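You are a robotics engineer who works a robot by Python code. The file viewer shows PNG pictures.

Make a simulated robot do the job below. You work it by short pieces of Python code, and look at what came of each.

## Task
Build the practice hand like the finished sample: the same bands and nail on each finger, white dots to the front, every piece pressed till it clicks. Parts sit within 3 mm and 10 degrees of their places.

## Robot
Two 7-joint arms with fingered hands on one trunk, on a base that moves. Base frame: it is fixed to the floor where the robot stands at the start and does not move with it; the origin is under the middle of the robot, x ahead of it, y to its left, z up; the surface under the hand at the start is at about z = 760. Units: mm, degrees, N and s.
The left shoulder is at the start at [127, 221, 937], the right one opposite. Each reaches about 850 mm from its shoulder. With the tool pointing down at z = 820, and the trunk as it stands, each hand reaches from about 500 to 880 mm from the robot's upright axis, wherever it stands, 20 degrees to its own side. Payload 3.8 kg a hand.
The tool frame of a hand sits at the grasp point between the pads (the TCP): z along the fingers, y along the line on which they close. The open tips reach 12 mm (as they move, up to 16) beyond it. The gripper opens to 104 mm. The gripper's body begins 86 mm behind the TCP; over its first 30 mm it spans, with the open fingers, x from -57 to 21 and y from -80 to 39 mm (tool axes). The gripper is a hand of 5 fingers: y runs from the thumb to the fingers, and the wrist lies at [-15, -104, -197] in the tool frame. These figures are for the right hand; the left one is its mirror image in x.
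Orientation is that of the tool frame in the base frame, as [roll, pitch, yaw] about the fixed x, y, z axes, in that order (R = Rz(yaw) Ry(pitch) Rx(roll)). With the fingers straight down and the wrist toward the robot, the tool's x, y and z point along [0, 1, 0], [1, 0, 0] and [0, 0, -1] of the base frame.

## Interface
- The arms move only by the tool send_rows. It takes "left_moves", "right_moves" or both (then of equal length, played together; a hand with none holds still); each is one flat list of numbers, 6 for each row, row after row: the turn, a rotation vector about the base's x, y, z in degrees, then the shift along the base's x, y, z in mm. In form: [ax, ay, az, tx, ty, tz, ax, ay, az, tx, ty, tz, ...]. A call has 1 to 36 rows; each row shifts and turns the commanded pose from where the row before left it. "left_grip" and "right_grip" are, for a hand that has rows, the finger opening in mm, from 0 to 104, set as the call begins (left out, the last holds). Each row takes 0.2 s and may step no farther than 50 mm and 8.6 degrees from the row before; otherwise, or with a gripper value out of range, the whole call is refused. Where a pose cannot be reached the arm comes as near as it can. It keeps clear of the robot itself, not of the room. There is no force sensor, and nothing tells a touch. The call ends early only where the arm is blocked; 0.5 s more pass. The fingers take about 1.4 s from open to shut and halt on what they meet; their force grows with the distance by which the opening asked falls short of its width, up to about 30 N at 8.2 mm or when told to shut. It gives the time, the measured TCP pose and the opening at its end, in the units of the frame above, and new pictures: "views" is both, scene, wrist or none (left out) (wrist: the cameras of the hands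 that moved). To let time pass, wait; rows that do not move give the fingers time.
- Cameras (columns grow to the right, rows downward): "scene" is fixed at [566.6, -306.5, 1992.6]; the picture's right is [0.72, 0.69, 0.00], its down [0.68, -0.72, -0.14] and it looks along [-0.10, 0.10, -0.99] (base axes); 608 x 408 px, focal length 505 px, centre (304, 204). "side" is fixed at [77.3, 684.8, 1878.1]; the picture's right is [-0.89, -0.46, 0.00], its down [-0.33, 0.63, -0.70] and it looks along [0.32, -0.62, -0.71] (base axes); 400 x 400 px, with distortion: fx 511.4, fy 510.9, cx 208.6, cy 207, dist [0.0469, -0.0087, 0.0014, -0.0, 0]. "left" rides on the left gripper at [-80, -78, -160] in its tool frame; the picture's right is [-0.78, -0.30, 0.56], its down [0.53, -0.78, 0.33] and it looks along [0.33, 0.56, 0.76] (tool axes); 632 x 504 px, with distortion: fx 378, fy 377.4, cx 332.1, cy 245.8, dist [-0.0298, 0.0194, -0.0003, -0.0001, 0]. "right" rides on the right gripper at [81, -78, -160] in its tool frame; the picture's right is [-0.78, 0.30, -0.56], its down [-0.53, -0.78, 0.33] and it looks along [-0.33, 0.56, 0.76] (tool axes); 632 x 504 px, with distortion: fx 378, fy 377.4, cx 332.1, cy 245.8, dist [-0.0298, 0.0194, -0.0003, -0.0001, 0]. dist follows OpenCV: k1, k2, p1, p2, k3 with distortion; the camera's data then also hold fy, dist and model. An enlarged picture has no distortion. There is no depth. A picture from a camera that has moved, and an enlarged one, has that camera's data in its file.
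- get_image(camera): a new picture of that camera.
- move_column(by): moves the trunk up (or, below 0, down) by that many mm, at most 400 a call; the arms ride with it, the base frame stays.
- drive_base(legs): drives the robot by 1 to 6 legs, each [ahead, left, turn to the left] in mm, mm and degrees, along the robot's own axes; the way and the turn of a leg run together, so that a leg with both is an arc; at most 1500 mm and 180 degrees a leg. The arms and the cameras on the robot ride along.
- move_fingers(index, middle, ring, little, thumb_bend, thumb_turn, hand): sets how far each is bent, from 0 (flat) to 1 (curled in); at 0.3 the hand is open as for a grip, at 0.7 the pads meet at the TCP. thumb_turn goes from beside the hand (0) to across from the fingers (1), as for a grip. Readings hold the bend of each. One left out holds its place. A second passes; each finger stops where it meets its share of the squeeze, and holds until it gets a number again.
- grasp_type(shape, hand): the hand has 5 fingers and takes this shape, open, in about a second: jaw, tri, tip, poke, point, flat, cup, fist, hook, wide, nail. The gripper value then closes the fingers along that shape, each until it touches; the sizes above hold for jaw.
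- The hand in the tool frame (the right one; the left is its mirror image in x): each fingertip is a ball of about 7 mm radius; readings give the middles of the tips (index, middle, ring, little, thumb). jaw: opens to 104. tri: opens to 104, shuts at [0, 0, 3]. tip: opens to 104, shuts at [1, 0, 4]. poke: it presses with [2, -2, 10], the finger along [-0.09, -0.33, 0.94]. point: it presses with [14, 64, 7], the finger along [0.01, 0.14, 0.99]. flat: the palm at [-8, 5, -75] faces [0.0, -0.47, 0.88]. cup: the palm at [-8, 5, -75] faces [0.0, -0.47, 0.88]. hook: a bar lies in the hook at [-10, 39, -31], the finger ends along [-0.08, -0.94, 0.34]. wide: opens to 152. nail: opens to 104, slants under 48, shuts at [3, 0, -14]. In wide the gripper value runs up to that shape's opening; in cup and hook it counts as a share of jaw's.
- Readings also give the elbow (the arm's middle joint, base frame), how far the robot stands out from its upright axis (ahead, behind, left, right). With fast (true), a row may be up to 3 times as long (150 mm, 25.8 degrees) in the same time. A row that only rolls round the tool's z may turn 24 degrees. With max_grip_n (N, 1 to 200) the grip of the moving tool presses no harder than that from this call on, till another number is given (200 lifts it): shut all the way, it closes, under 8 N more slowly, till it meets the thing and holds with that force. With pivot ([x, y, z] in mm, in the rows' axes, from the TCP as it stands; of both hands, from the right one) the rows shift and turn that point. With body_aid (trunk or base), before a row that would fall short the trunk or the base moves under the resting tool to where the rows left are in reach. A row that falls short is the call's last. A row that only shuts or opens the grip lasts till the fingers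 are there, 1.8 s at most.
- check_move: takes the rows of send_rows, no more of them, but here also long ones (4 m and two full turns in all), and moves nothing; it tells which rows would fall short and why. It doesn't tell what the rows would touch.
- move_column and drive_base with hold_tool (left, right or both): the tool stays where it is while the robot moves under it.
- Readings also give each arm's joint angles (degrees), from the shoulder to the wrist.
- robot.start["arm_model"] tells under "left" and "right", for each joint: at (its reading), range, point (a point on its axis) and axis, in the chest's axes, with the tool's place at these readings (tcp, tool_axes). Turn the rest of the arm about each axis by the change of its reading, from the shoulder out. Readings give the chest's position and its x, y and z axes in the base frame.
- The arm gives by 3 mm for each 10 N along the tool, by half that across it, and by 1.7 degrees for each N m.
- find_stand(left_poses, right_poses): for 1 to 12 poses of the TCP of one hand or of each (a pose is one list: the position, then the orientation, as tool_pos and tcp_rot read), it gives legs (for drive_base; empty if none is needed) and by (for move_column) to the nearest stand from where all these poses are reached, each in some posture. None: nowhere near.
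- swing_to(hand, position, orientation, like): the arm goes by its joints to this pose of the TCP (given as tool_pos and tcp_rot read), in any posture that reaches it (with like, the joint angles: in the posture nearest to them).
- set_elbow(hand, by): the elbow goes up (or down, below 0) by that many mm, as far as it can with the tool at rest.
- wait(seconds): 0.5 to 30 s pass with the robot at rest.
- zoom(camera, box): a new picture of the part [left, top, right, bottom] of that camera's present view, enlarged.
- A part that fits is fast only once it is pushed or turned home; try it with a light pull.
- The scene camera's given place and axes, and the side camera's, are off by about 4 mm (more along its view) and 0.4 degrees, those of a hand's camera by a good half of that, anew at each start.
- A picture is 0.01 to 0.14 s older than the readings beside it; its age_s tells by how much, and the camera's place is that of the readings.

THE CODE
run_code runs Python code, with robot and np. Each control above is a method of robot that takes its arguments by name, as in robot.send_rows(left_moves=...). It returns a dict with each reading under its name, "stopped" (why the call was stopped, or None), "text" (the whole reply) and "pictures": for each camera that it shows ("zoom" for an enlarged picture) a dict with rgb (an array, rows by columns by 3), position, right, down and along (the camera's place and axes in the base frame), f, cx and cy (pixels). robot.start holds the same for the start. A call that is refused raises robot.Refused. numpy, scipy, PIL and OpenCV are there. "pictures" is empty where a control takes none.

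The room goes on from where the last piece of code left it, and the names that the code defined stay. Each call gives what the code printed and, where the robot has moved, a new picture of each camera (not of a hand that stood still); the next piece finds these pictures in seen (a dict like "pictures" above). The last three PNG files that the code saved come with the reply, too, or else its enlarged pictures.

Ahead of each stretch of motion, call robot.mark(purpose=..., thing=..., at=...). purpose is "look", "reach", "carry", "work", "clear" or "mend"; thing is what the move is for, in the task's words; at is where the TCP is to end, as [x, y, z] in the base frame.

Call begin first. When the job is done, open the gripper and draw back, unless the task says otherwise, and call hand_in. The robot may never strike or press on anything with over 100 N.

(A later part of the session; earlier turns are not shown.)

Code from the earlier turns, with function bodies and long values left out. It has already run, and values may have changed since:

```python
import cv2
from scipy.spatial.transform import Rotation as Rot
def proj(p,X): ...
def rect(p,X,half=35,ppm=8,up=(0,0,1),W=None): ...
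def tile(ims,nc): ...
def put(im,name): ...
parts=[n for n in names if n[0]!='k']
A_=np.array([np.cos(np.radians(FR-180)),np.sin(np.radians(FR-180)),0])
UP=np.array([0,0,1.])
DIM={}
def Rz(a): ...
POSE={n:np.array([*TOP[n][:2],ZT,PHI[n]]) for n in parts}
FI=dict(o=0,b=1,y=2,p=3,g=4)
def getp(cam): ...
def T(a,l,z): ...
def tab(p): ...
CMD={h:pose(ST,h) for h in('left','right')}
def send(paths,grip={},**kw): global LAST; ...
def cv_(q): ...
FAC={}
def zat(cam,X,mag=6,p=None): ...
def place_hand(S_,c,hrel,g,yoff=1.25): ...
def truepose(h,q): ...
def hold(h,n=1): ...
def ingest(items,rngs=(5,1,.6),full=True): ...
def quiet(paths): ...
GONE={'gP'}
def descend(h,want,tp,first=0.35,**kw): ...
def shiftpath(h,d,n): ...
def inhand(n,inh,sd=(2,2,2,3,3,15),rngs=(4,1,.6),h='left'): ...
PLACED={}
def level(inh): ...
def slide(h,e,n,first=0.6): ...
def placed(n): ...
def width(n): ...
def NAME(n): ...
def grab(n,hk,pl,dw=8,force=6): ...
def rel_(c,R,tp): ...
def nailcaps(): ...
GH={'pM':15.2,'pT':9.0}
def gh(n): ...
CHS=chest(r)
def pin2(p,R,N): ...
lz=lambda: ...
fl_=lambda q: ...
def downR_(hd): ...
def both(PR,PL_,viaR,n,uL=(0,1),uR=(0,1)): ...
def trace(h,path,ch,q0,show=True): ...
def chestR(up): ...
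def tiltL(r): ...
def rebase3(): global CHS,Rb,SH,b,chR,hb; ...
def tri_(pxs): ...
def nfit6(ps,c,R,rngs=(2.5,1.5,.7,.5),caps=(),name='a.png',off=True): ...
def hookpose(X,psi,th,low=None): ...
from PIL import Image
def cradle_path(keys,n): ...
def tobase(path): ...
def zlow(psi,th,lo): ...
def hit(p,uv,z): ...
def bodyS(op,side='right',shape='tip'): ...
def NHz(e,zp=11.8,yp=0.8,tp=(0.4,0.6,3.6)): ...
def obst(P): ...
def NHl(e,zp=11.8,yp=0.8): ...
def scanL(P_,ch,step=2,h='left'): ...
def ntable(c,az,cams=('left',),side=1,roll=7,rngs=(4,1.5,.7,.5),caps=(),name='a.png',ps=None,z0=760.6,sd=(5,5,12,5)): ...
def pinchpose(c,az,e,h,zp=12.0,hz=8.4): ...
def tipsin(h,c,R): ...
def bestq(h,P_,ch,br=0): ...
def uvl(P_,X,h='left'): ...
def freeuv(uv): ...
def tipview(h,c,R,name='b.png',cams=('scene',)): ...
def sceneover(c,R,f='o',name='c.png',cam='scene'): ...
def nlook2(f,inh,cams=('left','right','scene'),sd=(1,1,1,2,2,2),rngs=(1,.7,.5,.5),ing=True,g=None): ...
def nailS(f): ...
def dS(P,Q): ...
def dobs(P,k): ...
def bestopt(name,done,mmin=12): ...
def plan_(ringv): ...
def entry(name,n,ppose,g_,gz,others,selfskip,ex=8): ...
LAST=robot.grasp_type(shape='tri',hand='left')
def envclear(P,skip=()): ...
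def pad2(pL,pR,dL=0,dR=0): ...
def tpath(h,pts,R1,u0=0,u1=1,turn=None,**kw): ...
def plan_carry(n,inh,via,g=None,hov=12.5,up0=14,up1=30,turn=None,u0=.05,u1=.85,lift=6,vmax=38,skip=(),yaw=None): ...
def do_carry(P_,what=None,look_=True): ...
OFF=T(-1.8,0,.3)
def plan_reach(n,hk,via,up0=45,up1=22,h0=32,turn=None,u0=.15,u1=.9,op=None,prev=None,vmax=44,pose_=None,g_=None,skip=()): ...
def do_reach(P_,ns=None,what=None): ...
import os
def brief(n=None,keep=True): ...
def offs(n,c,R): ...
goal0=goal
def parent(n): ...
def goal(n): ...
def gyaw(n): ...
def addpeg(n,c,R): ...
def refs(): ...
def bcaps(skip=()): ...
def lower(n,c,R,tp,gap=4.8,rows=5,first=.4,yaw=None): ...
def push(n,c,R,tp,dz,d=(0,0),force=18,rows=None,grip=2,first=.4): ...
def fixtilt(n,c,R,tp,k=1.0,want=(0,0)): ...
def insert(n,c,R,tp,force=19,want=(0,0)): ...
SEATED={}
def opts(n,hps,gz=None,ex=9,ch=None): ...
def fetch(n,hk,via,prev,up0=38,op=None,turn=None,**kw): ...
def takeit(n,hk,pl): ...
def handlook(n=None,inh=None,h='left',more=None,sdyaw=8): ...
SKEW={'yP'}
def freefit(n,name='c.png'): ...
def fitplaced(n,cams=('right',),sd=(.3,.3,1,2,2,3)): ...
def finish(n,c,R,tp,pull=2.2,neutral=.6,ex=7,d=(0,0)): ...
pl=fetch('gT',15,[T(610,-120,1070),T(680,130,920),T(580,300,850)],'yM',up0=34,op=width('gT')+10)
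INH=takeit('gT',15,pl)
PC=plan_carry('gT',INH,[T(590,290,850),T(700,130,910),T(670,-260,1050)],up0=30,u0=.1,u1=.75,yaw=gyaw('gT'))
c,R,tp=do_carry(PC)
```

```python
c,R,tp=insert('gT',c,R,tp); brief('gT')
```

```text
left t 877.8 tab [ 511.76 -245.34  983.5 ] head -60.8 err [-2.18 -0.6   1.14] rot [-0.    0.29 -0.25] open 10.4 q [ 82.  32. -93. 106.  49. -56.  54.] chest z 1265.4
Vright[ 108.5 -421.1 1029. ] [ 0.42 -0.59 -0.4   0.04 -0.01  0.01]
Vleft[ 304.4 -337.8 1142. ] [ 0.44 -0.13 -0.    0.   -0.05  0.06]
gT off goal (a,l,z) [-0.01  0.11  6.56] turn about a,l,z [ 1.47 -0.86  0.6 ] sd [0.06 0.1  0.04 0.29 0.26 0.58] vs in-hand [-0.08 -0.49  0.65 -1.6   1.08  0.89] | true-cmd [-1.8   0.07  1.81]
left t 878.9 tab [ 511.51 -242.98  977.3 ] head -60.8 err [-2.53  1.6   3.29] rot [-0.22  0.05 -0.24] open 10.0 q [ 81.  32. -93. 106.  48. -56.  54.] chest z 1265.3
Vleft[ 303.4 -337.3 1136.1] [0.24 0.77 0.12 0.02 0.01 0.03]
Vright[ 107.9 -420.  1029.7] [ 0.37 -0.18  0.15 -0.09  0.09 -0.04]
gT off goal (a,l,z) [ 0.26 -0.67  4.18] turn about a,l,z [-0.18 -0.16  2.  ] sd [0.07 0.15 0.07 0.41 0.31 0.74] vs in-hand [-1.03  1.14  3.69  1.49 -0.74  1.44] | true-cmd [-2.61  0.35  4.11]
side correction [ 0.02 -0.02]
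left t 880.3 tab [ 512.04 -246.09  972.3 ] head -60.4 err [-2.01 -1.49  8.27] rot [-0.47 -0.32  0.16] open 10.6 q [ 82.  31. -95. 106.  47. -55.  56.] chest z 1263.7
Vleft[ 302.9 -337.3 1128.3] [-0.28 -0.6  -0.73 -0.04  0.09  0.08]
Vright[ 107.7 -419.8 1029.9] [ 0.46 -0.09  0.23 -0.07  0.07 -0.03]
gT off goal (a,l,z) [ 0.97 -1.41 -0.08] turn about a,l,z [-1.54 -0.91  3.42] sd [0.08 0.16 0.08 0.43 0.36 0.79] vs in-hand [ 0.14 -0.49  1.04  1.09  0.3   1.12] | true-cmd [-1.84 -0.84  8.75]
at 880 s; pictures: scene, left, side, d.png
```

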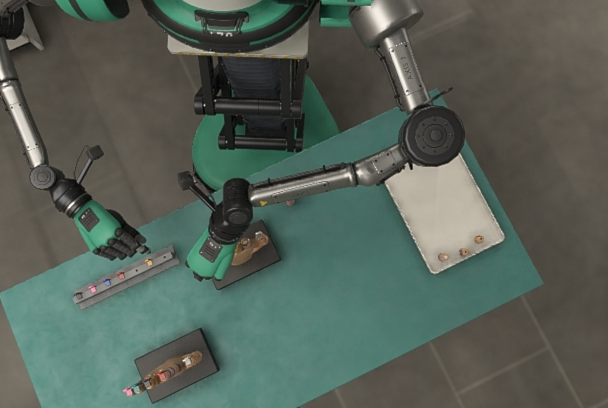

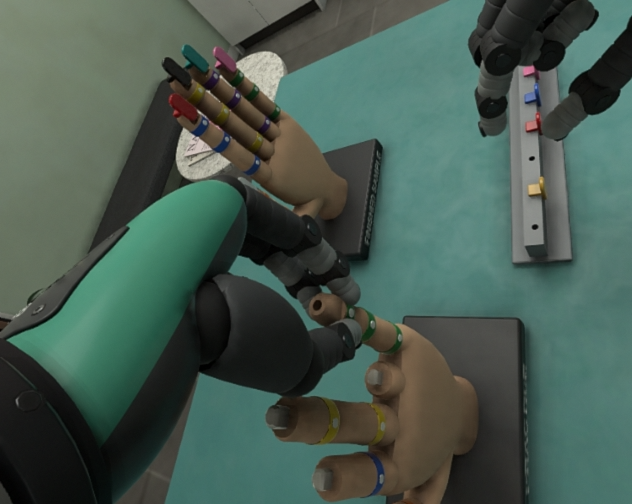

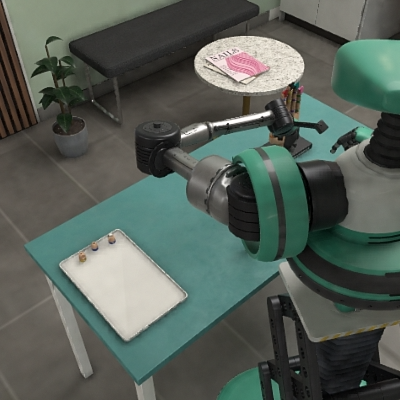

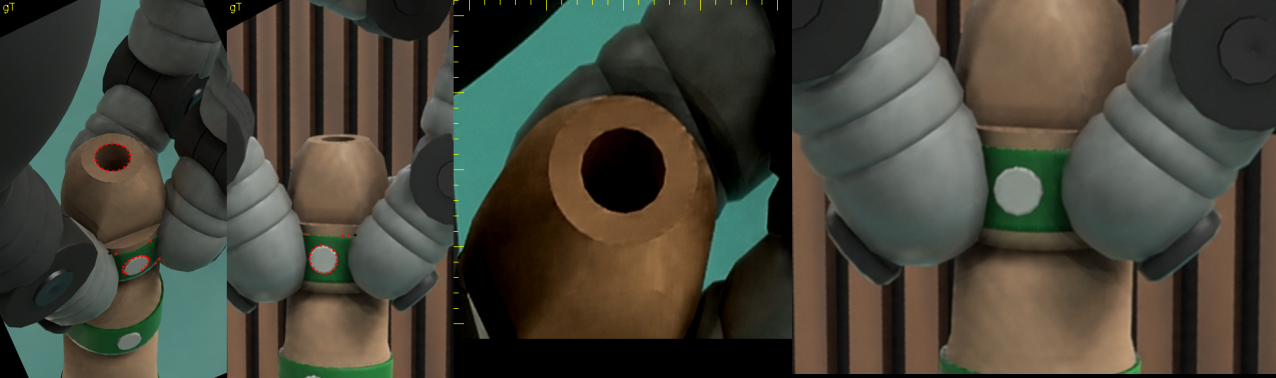

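```python
def pulltest(n,c,R,tp,pull=3.0,d=(0,0),force=9):
    inh=rel_(c,R,tp); dz=(tp[0]-CMD['left'][0])[2]+pull; s=CMD['left']
    send(dict(left=slide('left',(s[0]+T(d[0],d[1],dz),s[1]),4,.6)),dict(left=max(2,width(n)-8)),max_grip_n=force)
    return handlook(n,(inh[0]+[0,0,1.5],inh[1]),sdyaw=1,more=[k for k in PLACED if k in parts and k[0] not in('o',n[0]) and k not in refs()])
def letgo(n,c,R,ex=7,down=0):
    robot.mark(purpose='clear',thing=NAME(n),at=[float(x) for x in CMD['left'][0]+UP*40])
    send(dict(left=hold('left')),dict(left=width(n)+ex)); placed(n); SEATED[n]=(c,R)
    if n[1]!='T': addpeg(n,c,R)
c,R,tp=pulltest('gT',c,R,tp,d=(-.6,1.3)); _=fitplaced('gP'); _=fitplaced('gM'); brief('gT')
```

```text
left t 881.6 tab [ 512.07 -243.62  975.4 ] head -60.2 err [-1.38 -0.32 -0.39] rot [ 0.05 -0.02  0.35] open 9.1 q [ 82.  32. -94. 106.  48. -56.  55.] chest z 1263.9
Vleft[ 303.1 -337.8 1132.7] [ 0.71  0.29 -0.3  -0.04  0.01  0.06]
Vright[ 108.  -421.1 1029.6] [ 0.21 -0.1   0.47  0.01  0.   -0.04]
gT off goal (a,l,z) [-0.68  0.78 -0.15] turn about a,l,z [-0.03 -0.49  3.36] sd [0.07 0.15 0.04 0.39 0.25 0.74] vs in-hand [ 0.72  0.01 -0.72 -0.93 -0.06 -0.36] | true-cmd [-2.13  0.1  -0.81]
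   gP [-0.13  0.05  0.01] [ 0.54 -0.54  1.07] sd [0.37 0.64]
   gM [-0.2   0.29 -0.21] [-1.37 -0.98 -0.44] sd [0.42 0.68]
at 882 s; pictures: scene, side, d.png
```

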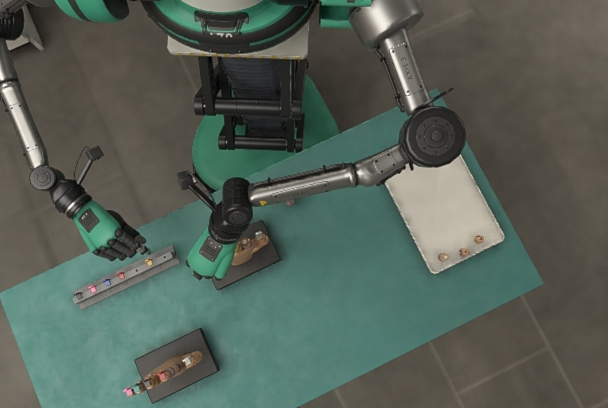

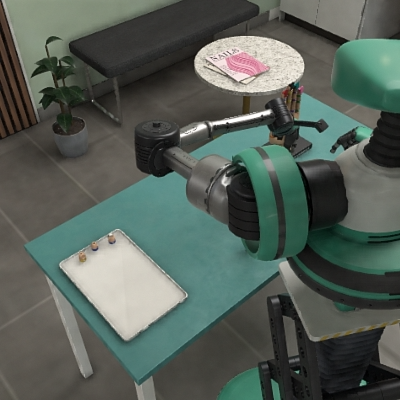

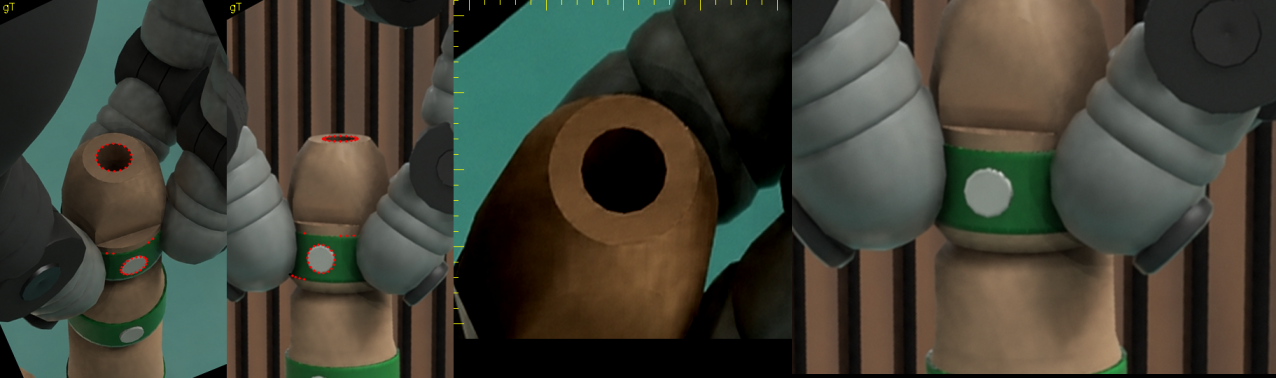

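```python
send(dict(left=shiftpath('left',T(.35,-.45,-1.2),1))); letgo('gT',c,R)
GH['bM']=15; GH['bT']=9.7; GH['yT']=10
opts('bM',range(0,31,5),ex=7); opts('bT',range(10,46,5),ex=6); opts('yT',range(-40,11,10),ex=6)
pl=fetch('bM',-4,[T(640,-230,1060),T(720,100,930)],'gT',up0=34,op=width('bM')+7)
if pl is not None: freefit('gT')
```

```text
left t 882.1 tab [ 512.27 -243.87  975.2 ] head -60.3 err [-1.53 -0.11  0.61] rot [ 0.05 -0.02  0.25] open 8.8 q [ 82.  31. -94. 106.  48. -56.  55.] chest z 1263.9
left t 883.6 tab [ 512.05 -242.99  973.6 ] head -60.3 err [-1.76  0.76 -0.99] rot [ 0.05 -0.02  0.25] open 19.6 q [ 82.  31. -94. 106.  48. -56.  55.] chest z 1263.9
bM 0 -17 pick 0.8 rim | place 4.8 yM 74 29
bM 5 -12 pick 1.0 rim | place 6.2 yM 74 29
bM 10 -7 pick 1.3 rim | place 7.6 yM 74 27
bM 15 -2 pick 1.8 rim | place 7.7 yM 75 27
bM 20 3 pick 1.6 rim | place 6.4 yM 74 25
bM 25 8 pick 1.2 rim | place 4.9 yM 71 25
bM 30 13 pick 1.0 rim | place 3.2 yM 69 25
bT 10 86 pick -3.5 rim | place 7.6 yM 36 27
bT 15 91 pick -2.1 rim | place 7.8 yM 34 27
bT 20 96 pick -0.5 rim | place 6.4 yM 32 25
bT 25 101 pick 1.0 rim | place 5.1 yM 31 25
bT 30 106 pick 1.5 rim | place 3.7 yM 30 24
bT 35 111 pick 0.2 rim | place 2.4 yM 29 23
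bT 40 116 pick -1.1 rim | place 1.0 yM 30 21
bT 45 121 pick -2.4 rim | place -0.5 yM 34 19
yT -40 -45 pick -1.4 rim | place 25.7 gT 63 43
yT -30 -35 pick -2.2 rim | place 27.7 gT 61 38
yT -20 -25 pick -2.4 rim | place 30.2 gT 63 36
yT -10 -15 pick -2.0 rim | place 32.4 gT 67 33
yT 0 -5 pick -1.5 rim | place 34.9 gT 67 30
yT 10 5 pick -1.4 rim | place 37.4 gT 67 28
hand clearance 6.2 to yM at row 0 of 18; 
hand clearance 1.1 to gT at row 0 of 6; 
rows 18 turn 57 wrist 392.0 471.0 every row is in reach
left t 887.9 tab [731.05 228.14 814.6 ] head -4.1 err [-2.01  0.29 -0.2 ] rot [ 0.1  -0.01 -0.1 ] open 21.3 q [  63.   79. -100.   93.   32.  -32.   80.] chest z 1266.4
Vleft[660.1 -86.4 974.2] [ 0.27  0.63 -0.21 -0.02  0.02  0.08]
bM [731.28 227.95 764.8 ] yaw 142.3 dot (np.float64(0.35459326943430397), np.float64(-219.98970556610516))
Vright[ 108.  -420.8 1029.3] [ 0.52  0.19  0.59  0.09 -0.04 -0.05]
>> gT off [-0.24  0.56 -0.11] turn [-0.34 -1.11  2.67] sd [0.23 0.12 0.12 0.4  0.69 0.49] top off nominal [-0.58  0.62 -0.45]
at 888 s; pictures: scene, left, side, a.png, c.png
```

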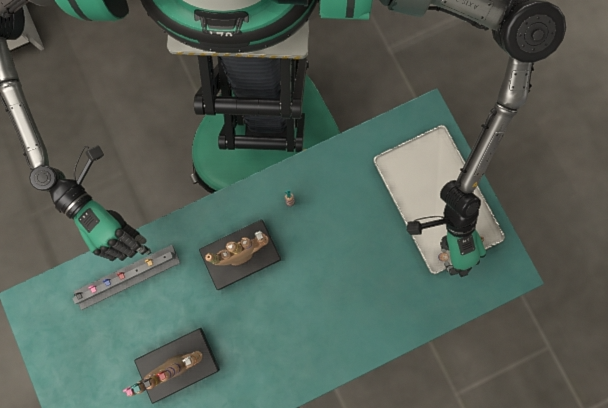

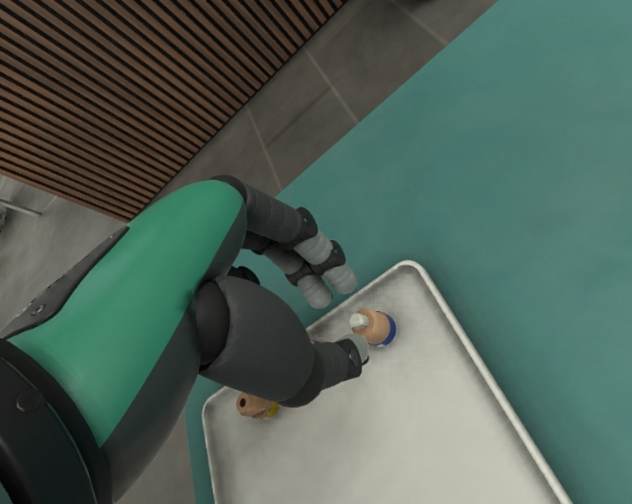

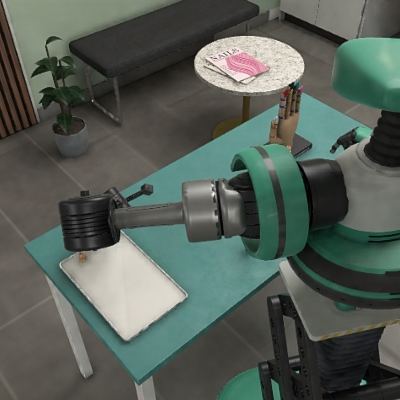

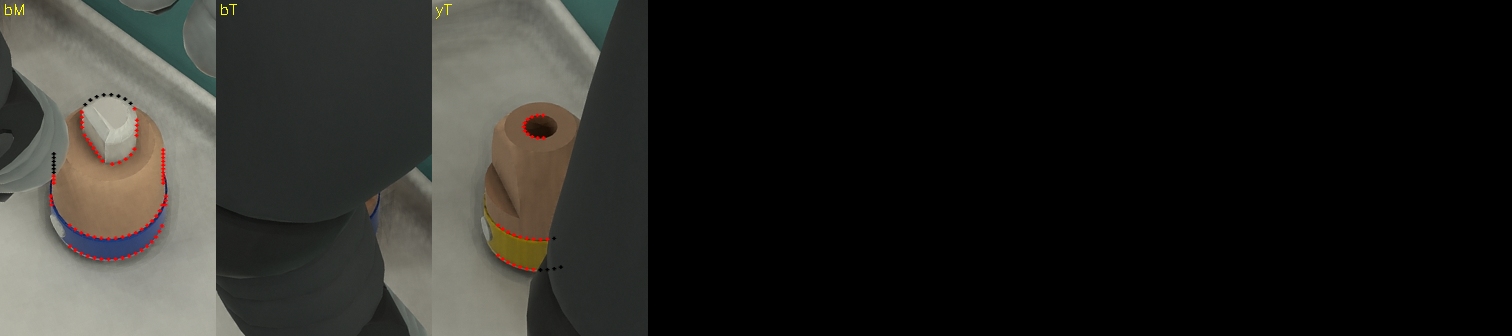

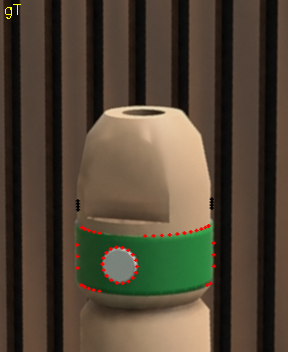

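```python
ims=[]
for cam,X_,mg in(('left',T(752,215,770),5),('side',T(752,300,770),9),('scene',T(752,215,770),10)):
    q=cv_(zat(cam,X_,mag=mg,p=pl if cam=='left' else None)); v=rect(q,X_,24,10,W=24,up=UP if cam!='scene' else A_)
    ln=[np.array([T(a_,l_,z_) for l_ in np.linspace(190,350,9)]) for a_,z_ in((755.5,773),(759.5,773),(753,764.8))]
    im=v['rgb'].copy()
    for L__,col in zip(ln,((255,0,0),(0,0,255),(255,255,0))): cv2.polylines(im,[np.round(proj(v,L__)*16).astype(np.int32)],False,col,1,cv2.LINE_AA,4)
    ims.append(im)
put(tile(ims,3),'a.png')
```

```text
at 888 s; pictures: a.png
```

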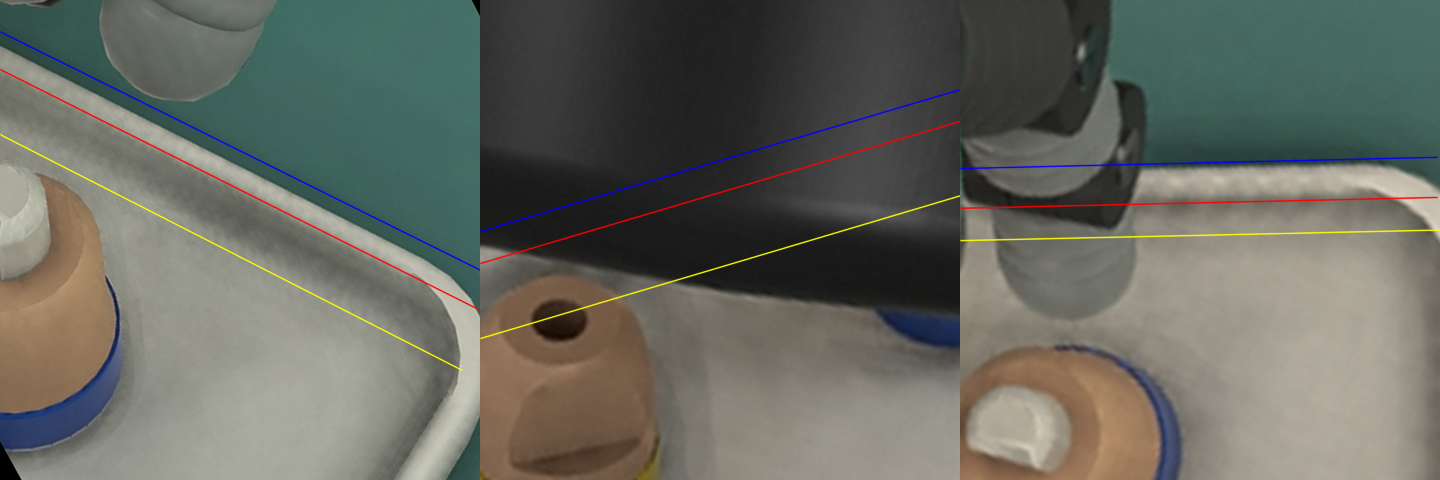

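```python
GH['bM']=15.5
INH=grab('bM',-4,pl); put(np.array(Image.open('a.png').reduce(2)),'a.png')
if 'bM' in GONE:
    PC=plan_carry('bM',INH,[T(700,160,880),T(620,-60,1040)],up0=35,u0=.15,u1=.8,yaw=gyaw('bM'),up1=35)
```

```text
left t 889.2 tab [733.16 227.65 782.3 ] head -4.1 err [-0.8   0.07 -1.01] rot [ 0.32 -0.03 -0.19] open 21.3 q [  59.   75. -100.   87.   28.  -29.   85.] chest z 1266.4
bM in hand: base [-0.08 -1.34 18.74] axis [ 0. -0. -1.] change [ 0.97  0.41  0.06  0.03  0.02 -0.  ] sd [0.09 0.13 0.25 0.09 0.09 0.48] tips [[-8.2, 17.4, 3.8], [9.2, 18.2, 3.4], [0.0, -19.6, 3.3]]
left t 890.1 tab [733.25 227.69 781.9 ] head -4.1 err [-0.71  0.1  -1.41] rot [ 0.32 -0.03 -0.19] open 13.3 q [  59.   75. -100.   87.   28.  -29.   85.] chest z 1266.4
bM in hand: base [-0.14  1.69 18.66] axis [ 0.01  0.04 -1.  ] change [-2.97 -0.62  0.07  0.84 -2.12 -0.06] sd [0.13 0.15 0.29 0.28 0.27 1.6 ] tips [[-9.7, 14.6, 3.8], [8.8, 13.8, 3.4], [-0.3, -12.9, 3.4]]
hand clearance 8.0 to yM at row 17 of 18; piece 4.8 to yM at row 17
rows 18 turn 17 head 13 wrist 357.0 478.0 every row is in reach
at 890 s; pictures: scene, left, side, a.png
```

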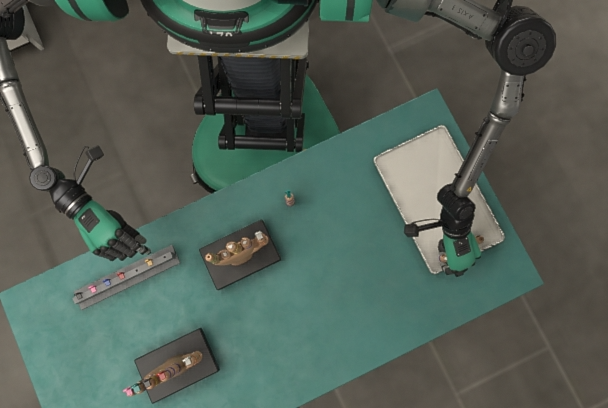

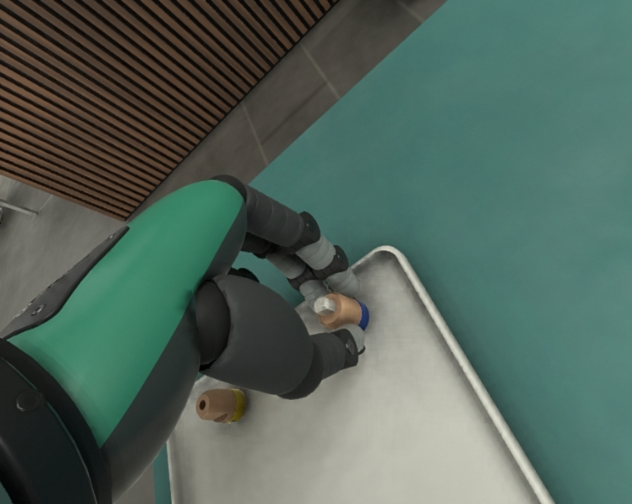

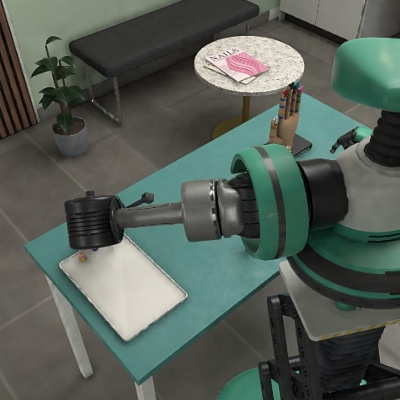

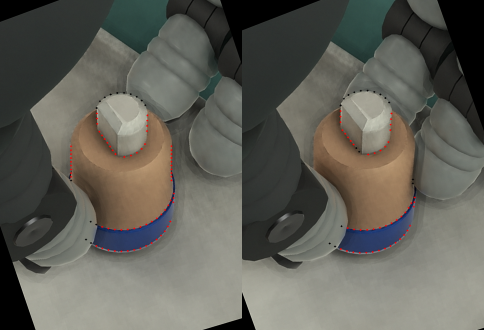

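```python
c,R,tp=do_carry(PC); brief('bM'); print(tab(goal('bM')-goal0('bM')),gyaw('bM'))
```

```text
left t 890.8 tab [733.53 228.65 789.1 ] head -4.0 err [-0.43  1.06 -0.21] rot [ 0.22 -0.03 -0.09] open 12.6 q [  60.   76. -100.   88.   28.  -30.   84.] chest z 1266.4
bM in hand: base [-0.1   1.31 18.14] axis [-0.01  0.03 -1.  ] change [ 0.4   0.05  0.5  -0.81  0.26  0.22] sd [0.34 0.44 0.92 0.38 0.28 0.92] tips [[-7.6, 13.4, 4.7], [8.8, 13.8, 3.4], [-0.3, -12.9, 3.4]]
left t 894.8 tab [ 512.69 -171.13  989.3 ] head 12.9 err [-1.06 -0.04 -0.41] rot [-0.17 -0.14 -0.17] open 12.5 q [  90.   20. -100.  106.   56. -103.  127.] chest z 1262.6
Vleft[ 330.1 -409.6 1151. ] [ 1.12 -0.12  1.02  0.14 -0.1  -0.04]
Vright[ 108.  -420.8 1029.6] [ 0.4   0.34  0.6   0.09 -0.02 -0.05]
bM off goal (a,l,z) [ 0.1   0.13 12.96] turn about a,l,z [-0.37  2.22  2.18] sd [0.09 0.06 0.05 0.29 0.3  0.55] vs in-hand [ 0.16 -0.03 -0.14 -0.53 -0.29  2.17] | true-cmd [-1.6   0.13  0.89]
[-0.06  0.06 -0.15] 159.302529066677
at 895 s; pictures: scene, left, side, d.png
```

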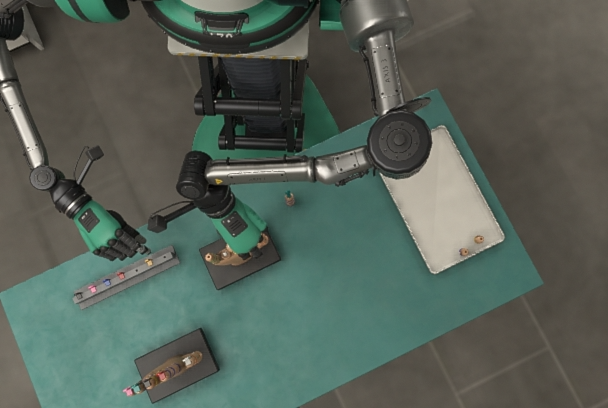

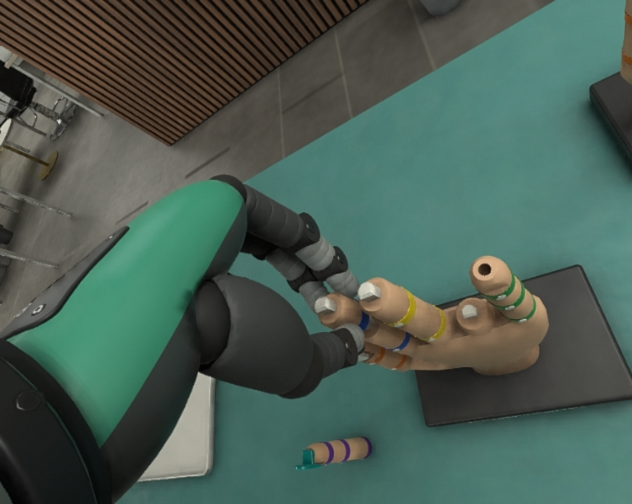

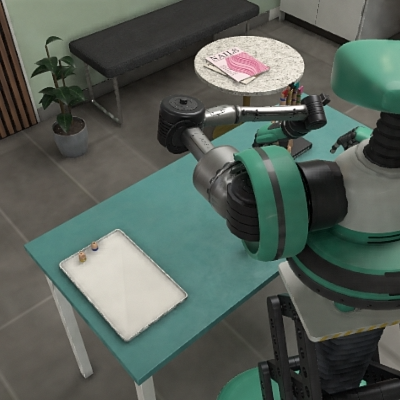

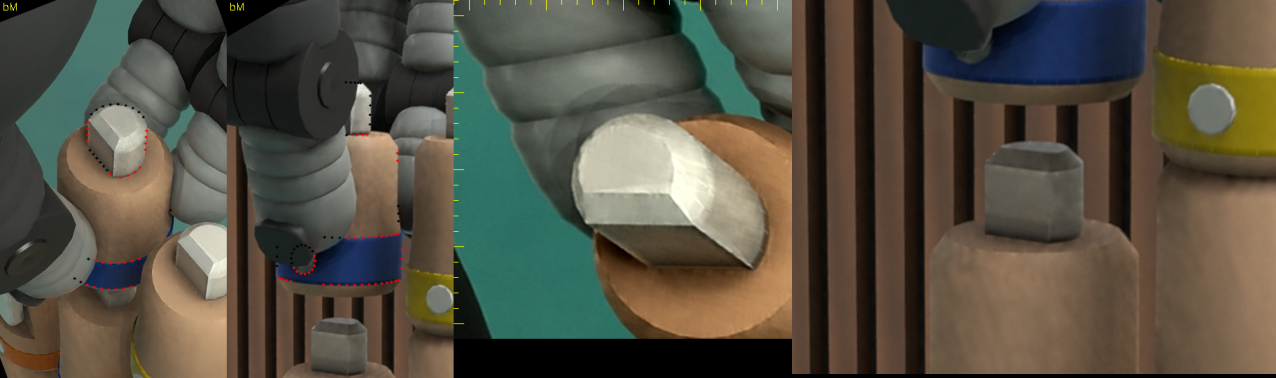

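```python
def push(n,c,R,tp,dz,d=(0,0),force=18,rows=None,grip=2,first=.4,pre=0):
    inh=rel_(c,R,tp); rows=rows or max(2,int(np.ceil(dz/2.5))); s=CMD['left']
    send(dict(left=hold('left',pre)+slide('left',(s[0]+T(d[0],d[1],-dz),s[1]),rows,first)),dict(left=grip),max_grip_n=force)
    return handlook(n,inh,sdyaw=1,more=MORE(n))
def MORE(n): return [k for k in PLACED if k in parts and k[0] not in('o',n[0]) and k not in refs()]+[k for k in(n[0]+'P',) if k in PLACED]
def insert(n,c,R,tp,force=19,want=(0,0)):
    c,R,tp=lower(n,c,R,tp,gap=5.3); o,w=offs(n,c,R)
    if np.hypot(*o[:2])>.8 or np.hypot(*w[:2])>3 or o[2]>7.3: print('not straight on the peg'); return c,R,tp
    load=(tp[0]-CMD['left'][0])[2]-.8; c,R,tp=push(n,c,R,tp,o[2]-4.5+1.3+5.5-load,fixtilt(n,c,R,tp,.7,want),force,pre=2); o,w=offs(n,c,R)
    if np.hypot(*o[:2])>1.2 or np.hypot(*w[:2])>4 or o[2]>6: print('not going on'); return c,R,tp
    load=(tp[0]-CMD['left'][0])[2]-.8; d=fixtilt(n,c,R,tp,1.2,want)-(o[:2] if n[1]!='P' else 0); print('side correction',d.round(2))
    return push(n,c,R,tp,o[2]+.5+8.8-load,d,force+1)
c,R,tp=insert('bM',c,R,tp); brief('bM')
```

```text
left t 896.1 tab [ 511.95 -171.72  983.3 ] head 11.0 err [-0.96 -0.46  1.32] rot [ 0.03  0.36 -0.04] open 12.5 q [  90.   19. -102.  107.   53. -103.  127.] chest z 1262.7
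Vleft[ 320.8 -407.1 1140.5] [-0.48  0.38  0.92 -0.02 -0.07 -0.04]
Vright[ 107.8 -420.8 1029.5] [ 0.38  0.31  0.45  0.09 -0.01 -0.04]
bM off goal (a,l,z) [-0.34 -0.07  6.48] turn about a,l,z [ 0.14 -0.14 -0.09] sd [0.09 0.06 0.06 0.29 0.3  0.61] vs in-hand [-0.18 -0.14  0.31 -0.06  0.44 -0.3 ] | true-cmd [-2.03 -0.12  1.77]
left t 897.8 tab [ 511.63 -173.13  978.9 ] head 11.1 err [-1.31 -1.89  4.74] rot [-0.47 -0.24  0.06] open 12.7 q [  90.   19. -103.  107.   53. -102.  128.] chest z 1265.3
Vleft[ 321.  -404.  1136.8] [ 1.51 -0.08 -0.2  -0.05 -0.03 -0.09]
Vright[ 107.4 -422.2 1029.3] [-0.94 -0.32  0.04  0.13  0.03  0.05]
bM off goal (a,l,z) [-0.25 -0.1   3.59] turn about a,l,z [-0.19  0.86  0.24] sd [0.09 0.07 0.06 0.3  0.31 0.6 ] vs in-hand [-0.1  -0.42  1.01 -0.07 -1.47  0.27] | true-cmd [-2.19 -0.45  5.66]
side correction [-0.    0.05]
left t 899.1 tab [ 510.6  -170.42  974.  ] head 11.1 err [-2.33  0.77  7.87] rot [-0.52 -0.46  0.06] open 13.4 q [  89.   19. -103.  106.   52. -102.  128.] chest z 1264.7
Vleft[ 320.1 -405.1 1130.5] [-0.62 -0.49 -0.35  0.04 -0.16  0.08]
Vright[ 107.9 -420.9 1029.4] [-0.15 -0.29 -0.76  0.14 -0.02  0.11]
bM off goal (a,l,z) [ 0.31 -0.4  -0.48] turn about a,l,z [-0.61 -0.16  0.87] sd [0.13 0.09 0.08 0.36 0.39 0.69] vs in-hand [-0.2   0.51  0.64  0.39  0.88  0.53] | true-cmd [-1.9  -0.29  8.97]
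at 899 s; pictures: scene, left, side, d.png
```

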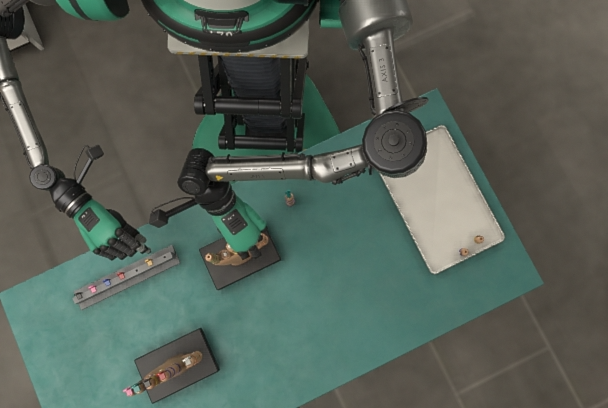

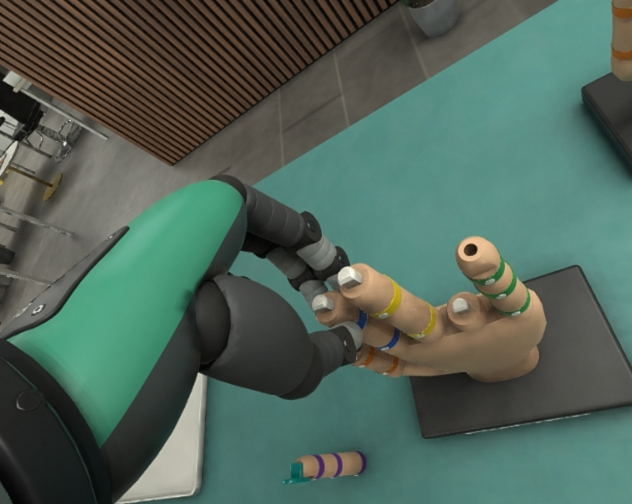

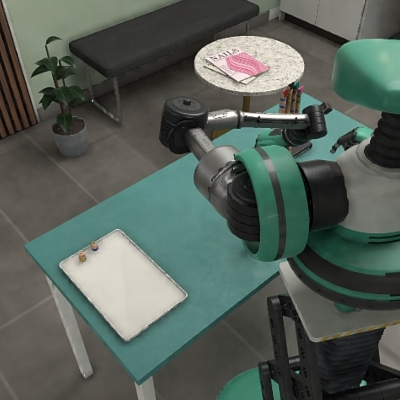

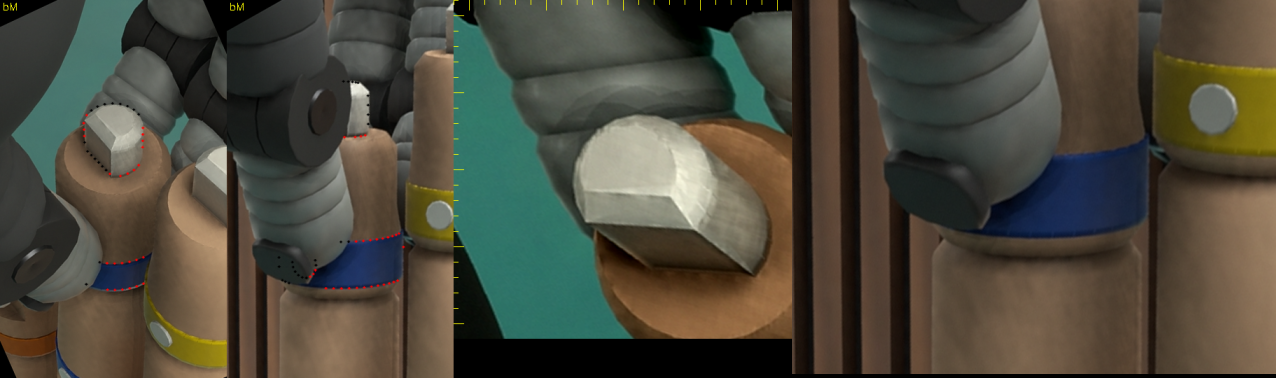

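```python
c,R,tp=finish('bM',c,R,tp); os.remove('a.png'); put(np.array(Image.open('b.png').reduce(3)),'b.png')
GH['bT']=8.8; GH['yT']=8.8; opts('bT',range(20,36,3),ex=6)
PRc=plan_reach('bT',104,[T(600,-90,1060),T(700,120,930)],up0=42,prev='bM',op=width('bT')+6,u0=.2,u1=.92)
print([o and o[0] for o in trace('left',PRc['path'][::3]+[(PRc['at'],PRc['path'][-1][1])],CHS,LAST['left_joint angles'])]); print(bestq('left',(PRc['at'],PRc['path'][-1][1]),CHS))
print(quiet(dict(left=PRc['path']+[(PRc['at']-OFF,PRc['path'][-1][1])])).split('\n')[0])
```

```text
left t 900.2 tab [ 510.51 -171.31  976.2 ] head 10.9 err [-2.42 -0.12 -1.5 ] rot [-0.13  0.13 -0.14] open 12.8 q [  90.   19. -103.  107.   53. -102.  128.] chest z 1265.0
Vright[ 109.2 -420.3 1030. ] [ 1.15  1.23 -0.03  0.02 -0.03  0.05]
Vleft[ 320.  -403.5 1132.8] [ 0.81 -2.01 -0.44 -0.05 -0.03  0.01]
bM off goal (a,l,z) [-0.23  0.12 -0.32] turn about a,l,z [-0.74  0.08 -0.78] sd [0.09 0.07 0.06 0.3  0.31 0.52] vs in-hand [-0.26 -0.02 -0.4   0.47  0.25 -1.52] | true-cmd [-2.62  0.14 -0.52]
left t 901.5 tab [ 509.95 -170.66  977.9 ] head 10.9 err [-2.98  0.52  0.2 ] rot [-0.13  0.13 -0.14] open 21.5 q [  90.   19. -103.  107.   53. -102.  128.] chest z 1265.1
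bT 20 96 pick -0.6 rim | place 6.9 yM 32 25
bT 23 99 pick 0.3 rim | place 6.1 yM 31 25
bT 26 102 pick 1.3 rim | place 5.3 yM 31 25
bT 29 105 pick 1.5 rim | place 4.4 yM 30 24
bT 32 108 pick 0.7 rim | place 3.6 yM 29 23
bT 35 111 pick -0.1 rim | place 2.7 yM 29 23
hand clearance 9.7 to yM at row 0 of 19; 
hand clearance 1.1 to bM at row 0 of 6; 
rows 19 turn 93 wrist 378.0 580.0 every row is in reach
[[90.0, 19.0, -101.0, 107.0, 54.0, -104.0, 127.0], [95.0, 34.0, -100.0, 115.0, 55.0, -102.0, 120.0], [90.0, 47.0, -101.0, 114.0, 53.0, -104.0, 129.0], [89.0, 53.0, -106.0, 105.0, 58.0, -102.0, 141.0], [88.0, 55.0, -111.0, 89.0, 67.0, -97.0, 149.0], [78.0, 54.0, -108.0, 65.0, 73.0, -91.0, 148.0], [73.0, 50.0, -108.0, 54.0, 75.0, -84.0, 143.0], [68.0, 46.0, -107.0, 46.0, 75.0, -81.0, 142.0]]
(30, [65.0, 47.0, -100.0, 46.0, 70.0, -83.0, 141.0], [497.0, 273.0, 1156.0])
every row is in reach
at 901 s; pictures: scene, left, side, b.png
```

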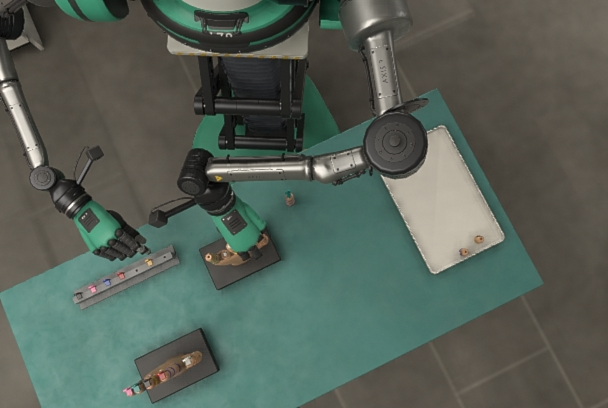

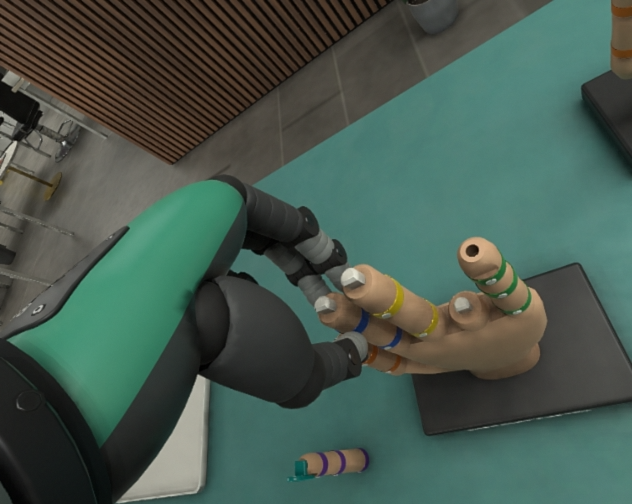

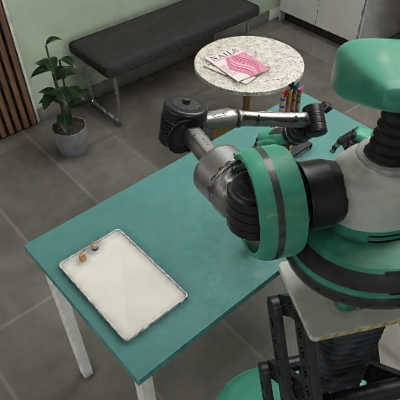

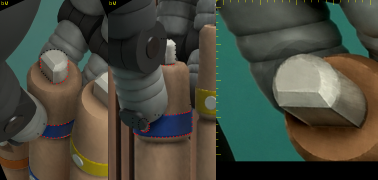

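```python
PRc=plan_reach('bT',104,[T(600,-90,1060),T(700,120,930)],up0=42,prev='bM',op=width('bT')+6.5,u0=.2,u1=.9,h0=27,up1=26)
pl=do_reach(PRc); freefit('bM'); A1=np.array(Image.open('a.png'))[:,:440]; put(np.hstack([A1,np.array(Image.open('c.png'))[:336]]),'a.png'); os.remove('c.png')
tp=truepose('left',pl); print('true-cmd',tab(tp[0]-CMD['left'][0]),LAST['left_fingertips'])
```

```text
hand clearance 9.2 to bT at row 19 of 20; 
hand clearance 1.1 to bM at row 0 of 6; 
rows 20 turn 93 wrist 378.0 583.0 every row is in reach
left t 906.0 tab [741.49 278.05 802.3 ] head 104.0 err [-2.52 -0.29 -1.28] rot [ 0.07  0.12 -0.  ] open 22.5 q [  71.   50. -105.   53.   73.  -85.  143.] chest z 1264.4
Vleft[862.5 -89.4 961.8] [ 0.36 -0.16 -0.76 -0.01  0.03 -0.02]
bT [742.09 278.32 764.78] yaw 235.0 dot (np.float64(0.2620759271739868), np.float64(-122.46565062059713))
Vright[ 109.  -420.1 1029.8] [ 1.23  1.04 -0.02 -0.02 -0.03  0.06]
>> bM off [-0.2   0.08 -0.18] turn [ 0.09 -0.21 -1.21] sd [0.19 0.15 0.06 0.27 0.33 0.47] top off nominal [-0.37  0.12 -0.33]
true-cmd [-2.26 -1.01 -0.23] [[-8.0, 17.2, 4.0], [9.1, 18.4, 4.6], [24.9, -7.0, -54.9], [35.7, -8.5, -62.4], [0.1, -18.2, 2.8]]
at 906 s; pictures: scene, left, side, a.png
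```

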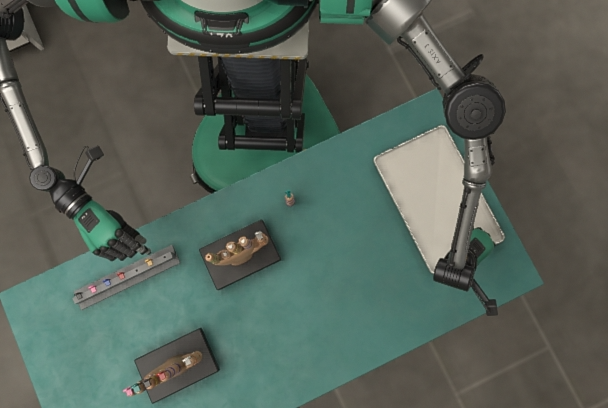

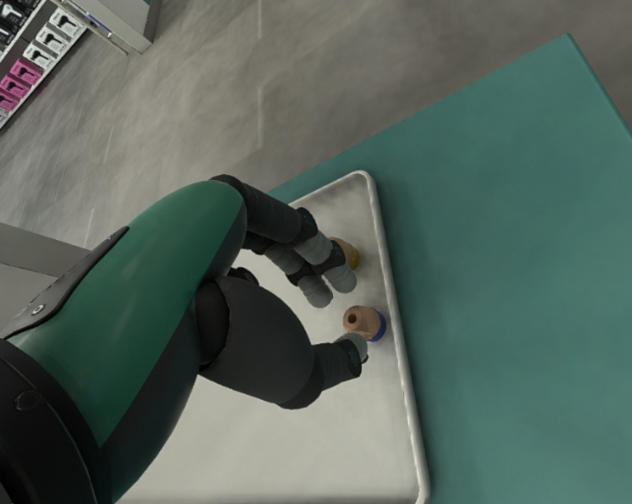

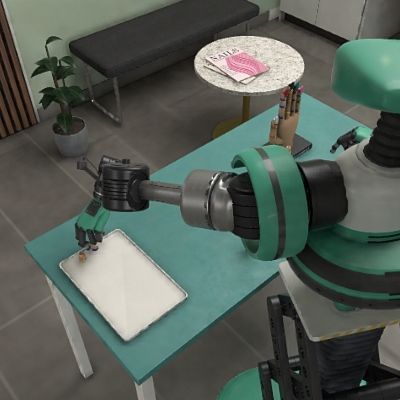

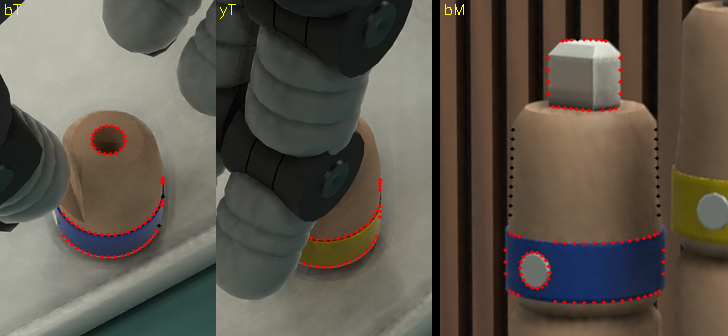

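```python
def grab2(n,hk,pl,bias=(0,0,0),dw=8,force=6,tol=2.2,Rx=None,lim=None):
    _,p,R=place_hand(np.zeros((1,4)),POSE[n],hk,gh(n),-0.3)
    if Rx is not None: X=POSE[n][:3]+UP*gh(n); R2=R@Rot.from_euler('x',Rx,degrees=True).as_matrix(); p=X-R2@(R.T@(X-p)); R=R2
    want=(p+T(*bias),R); send(dict(left=descend('left',want,truepose('left',pl),v0=7,v1=3,acc=4)))
    i0=(R.T@(POSE[n][:3]-want[0]),R.T@Rz(POSE[n][3])); i1,im1=inhand(n,i0,sd=(2,2,.3,.3,.3,.5))
    if np.linalg.norm((i1[0]-i0[0])[:2])>tol: put(im1,'a.png'); print('off centre: not closing'); return i1
    send(dict(left=hold('left')),dict(left=max(0.5,width(n)-dw)),max_grip_n=force); GONE.add(n)
    i2,im2=inhand(n,i1,sd=(2,2,.3,2,2,2)); put(np.array(Image.fromarray(tile([im1,im2],2)).reduce(2)),'a.png'); return i2
INH=grab2('bT',104,pl,bias=(-.8,0,.3))
if 'bT' in GONE: PC=plan_carry('bT',INH,[T(720,200,890),T(630,-50,1060)],up0=35,u0=.12,u1=.75,yaw=gyaw('bT'),up1=35)
```

```text
left t 907.2 tab [742.98 280.32 776.5 ] head 104.0 err [-0.59  0.68 -0.91] rot [-0.02 -0.27 -0.13] open 22.5 q [  67.   47. -104.   47.   73.  -82.  142.] chest z 1264.4
bT in hand: base [-0.08 -1.5  12.59] axis [-0.01 -0.   -1.  ] change [ 1.17 -0.05 -0.19 -0.44  0.05  0.02] sd [0.09 0.16 0.26 0.2  0.19 0.5 ] tips [[-8.0, 17.2, 4.0], [9.1, 18.4, 4.6], [0.1, -18.2, 2.8]]
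left t 908.5 tab [742.88 280.28 776.6 ] head 104.0 err [-0.69  0.64 -0.81] rot [-0.02 -0.27 -0.13] open 13.9 q [  67.   47. -104.   47.   73.  -82.  142.] chest z 1264.4
bT in hand: base [-0.24  1.11 12.49] axis [-0.01 -0.09 -1.  ] change [-2.38 -1.1   0.1  -2.77  4.34  0.  ] sd [0.14 0.16 0.29 0.26 0.34 1.99] tips [[-7.5, 11.6, 5.2], [8.1, 11.7, 3.1], [-0.8, -13.8, 1.3]]
hand clearance 5.8 to rim at row 0 of 20; piece 2.9 to rim at row 0
rows 20 turn -77 head 28 wrist 390.0 585.0 every row is in reach
at 908 s; pictures: scene, left, side, a.png
```

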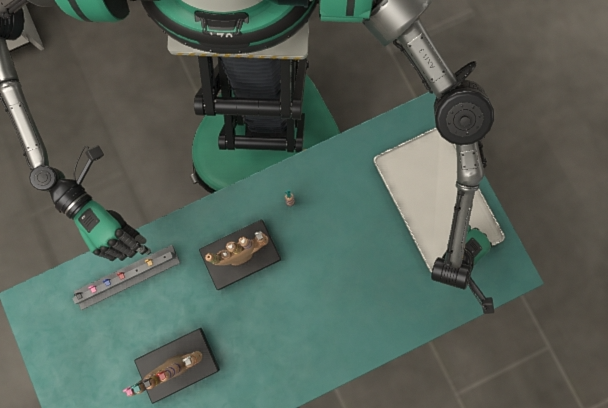

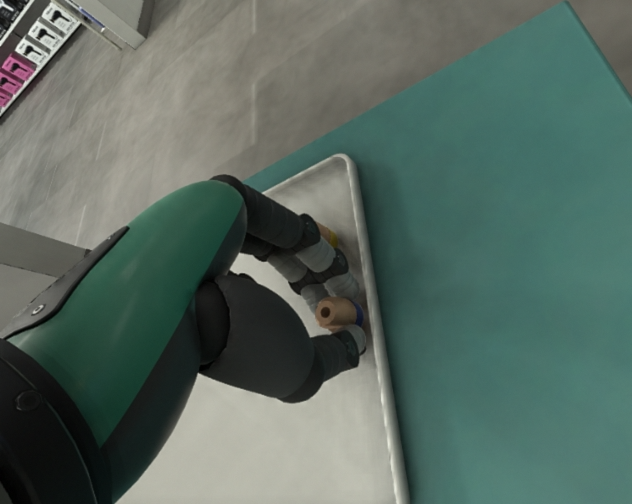

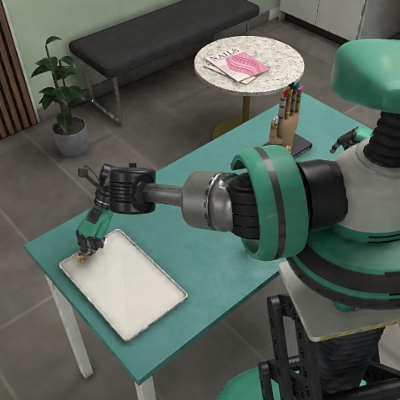

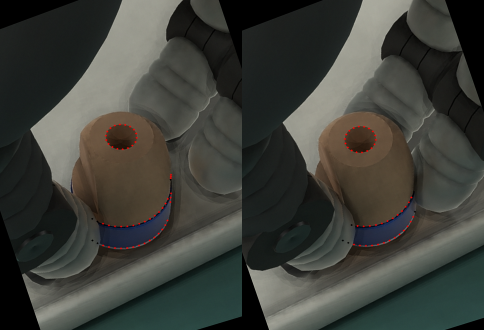

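```python
robot.mark(purpose='carry',thing=NAME('bT'),at=[float(x) for x in PC['at']])
send(dict(left=shiftpath('left',UP*7-A_*1.0,2))); INH,im=inhand('bT',INH,sd=(1,1,1,3,3,1)); put(np.array(Image.fromarray(im).reduce(2)),'a.png')
_lv=level; level=lambda i:i
try: PC=plan_carry('bT',INH,[T(720,200,890),T(630,-50,1060)],up0=30,u0=.12,u1=.75,yaw=gyaw('bT'),up1=35,lift=0)
finally: level=_lv
```

```text
left t 909.4 tab [740.55 280.79 784.5 ] head 103.9 err [-2.02  1.15  0.09] rot [-0.02 -0.27 -0.23] open 12.9 q [  68.   48. -104.   50.   72.  -82.  143.] chest z 1264.4
bT in hand: base [-0.79  0.86 11.86] axis [-0.   -0.11 -0.99] change [-0.09  0.57  0.66  0.    1.11 -0.01] sd [0.14 0.31 0.68 0.37 0.33 1.  ] tips [[-8.1, 11.6, 3.2], [8.4, 11.7, 3.7], [-0.8, -13.8, 1.3]]
hand clearance 7.2 to rim at row 0 of 20; piece 4.4 to rim at row 0
rows 20 turn -77 head 27 wrist 395.0 584.0 every row is in reach
at 909 s; pictures: scene, left, side, a.png
```

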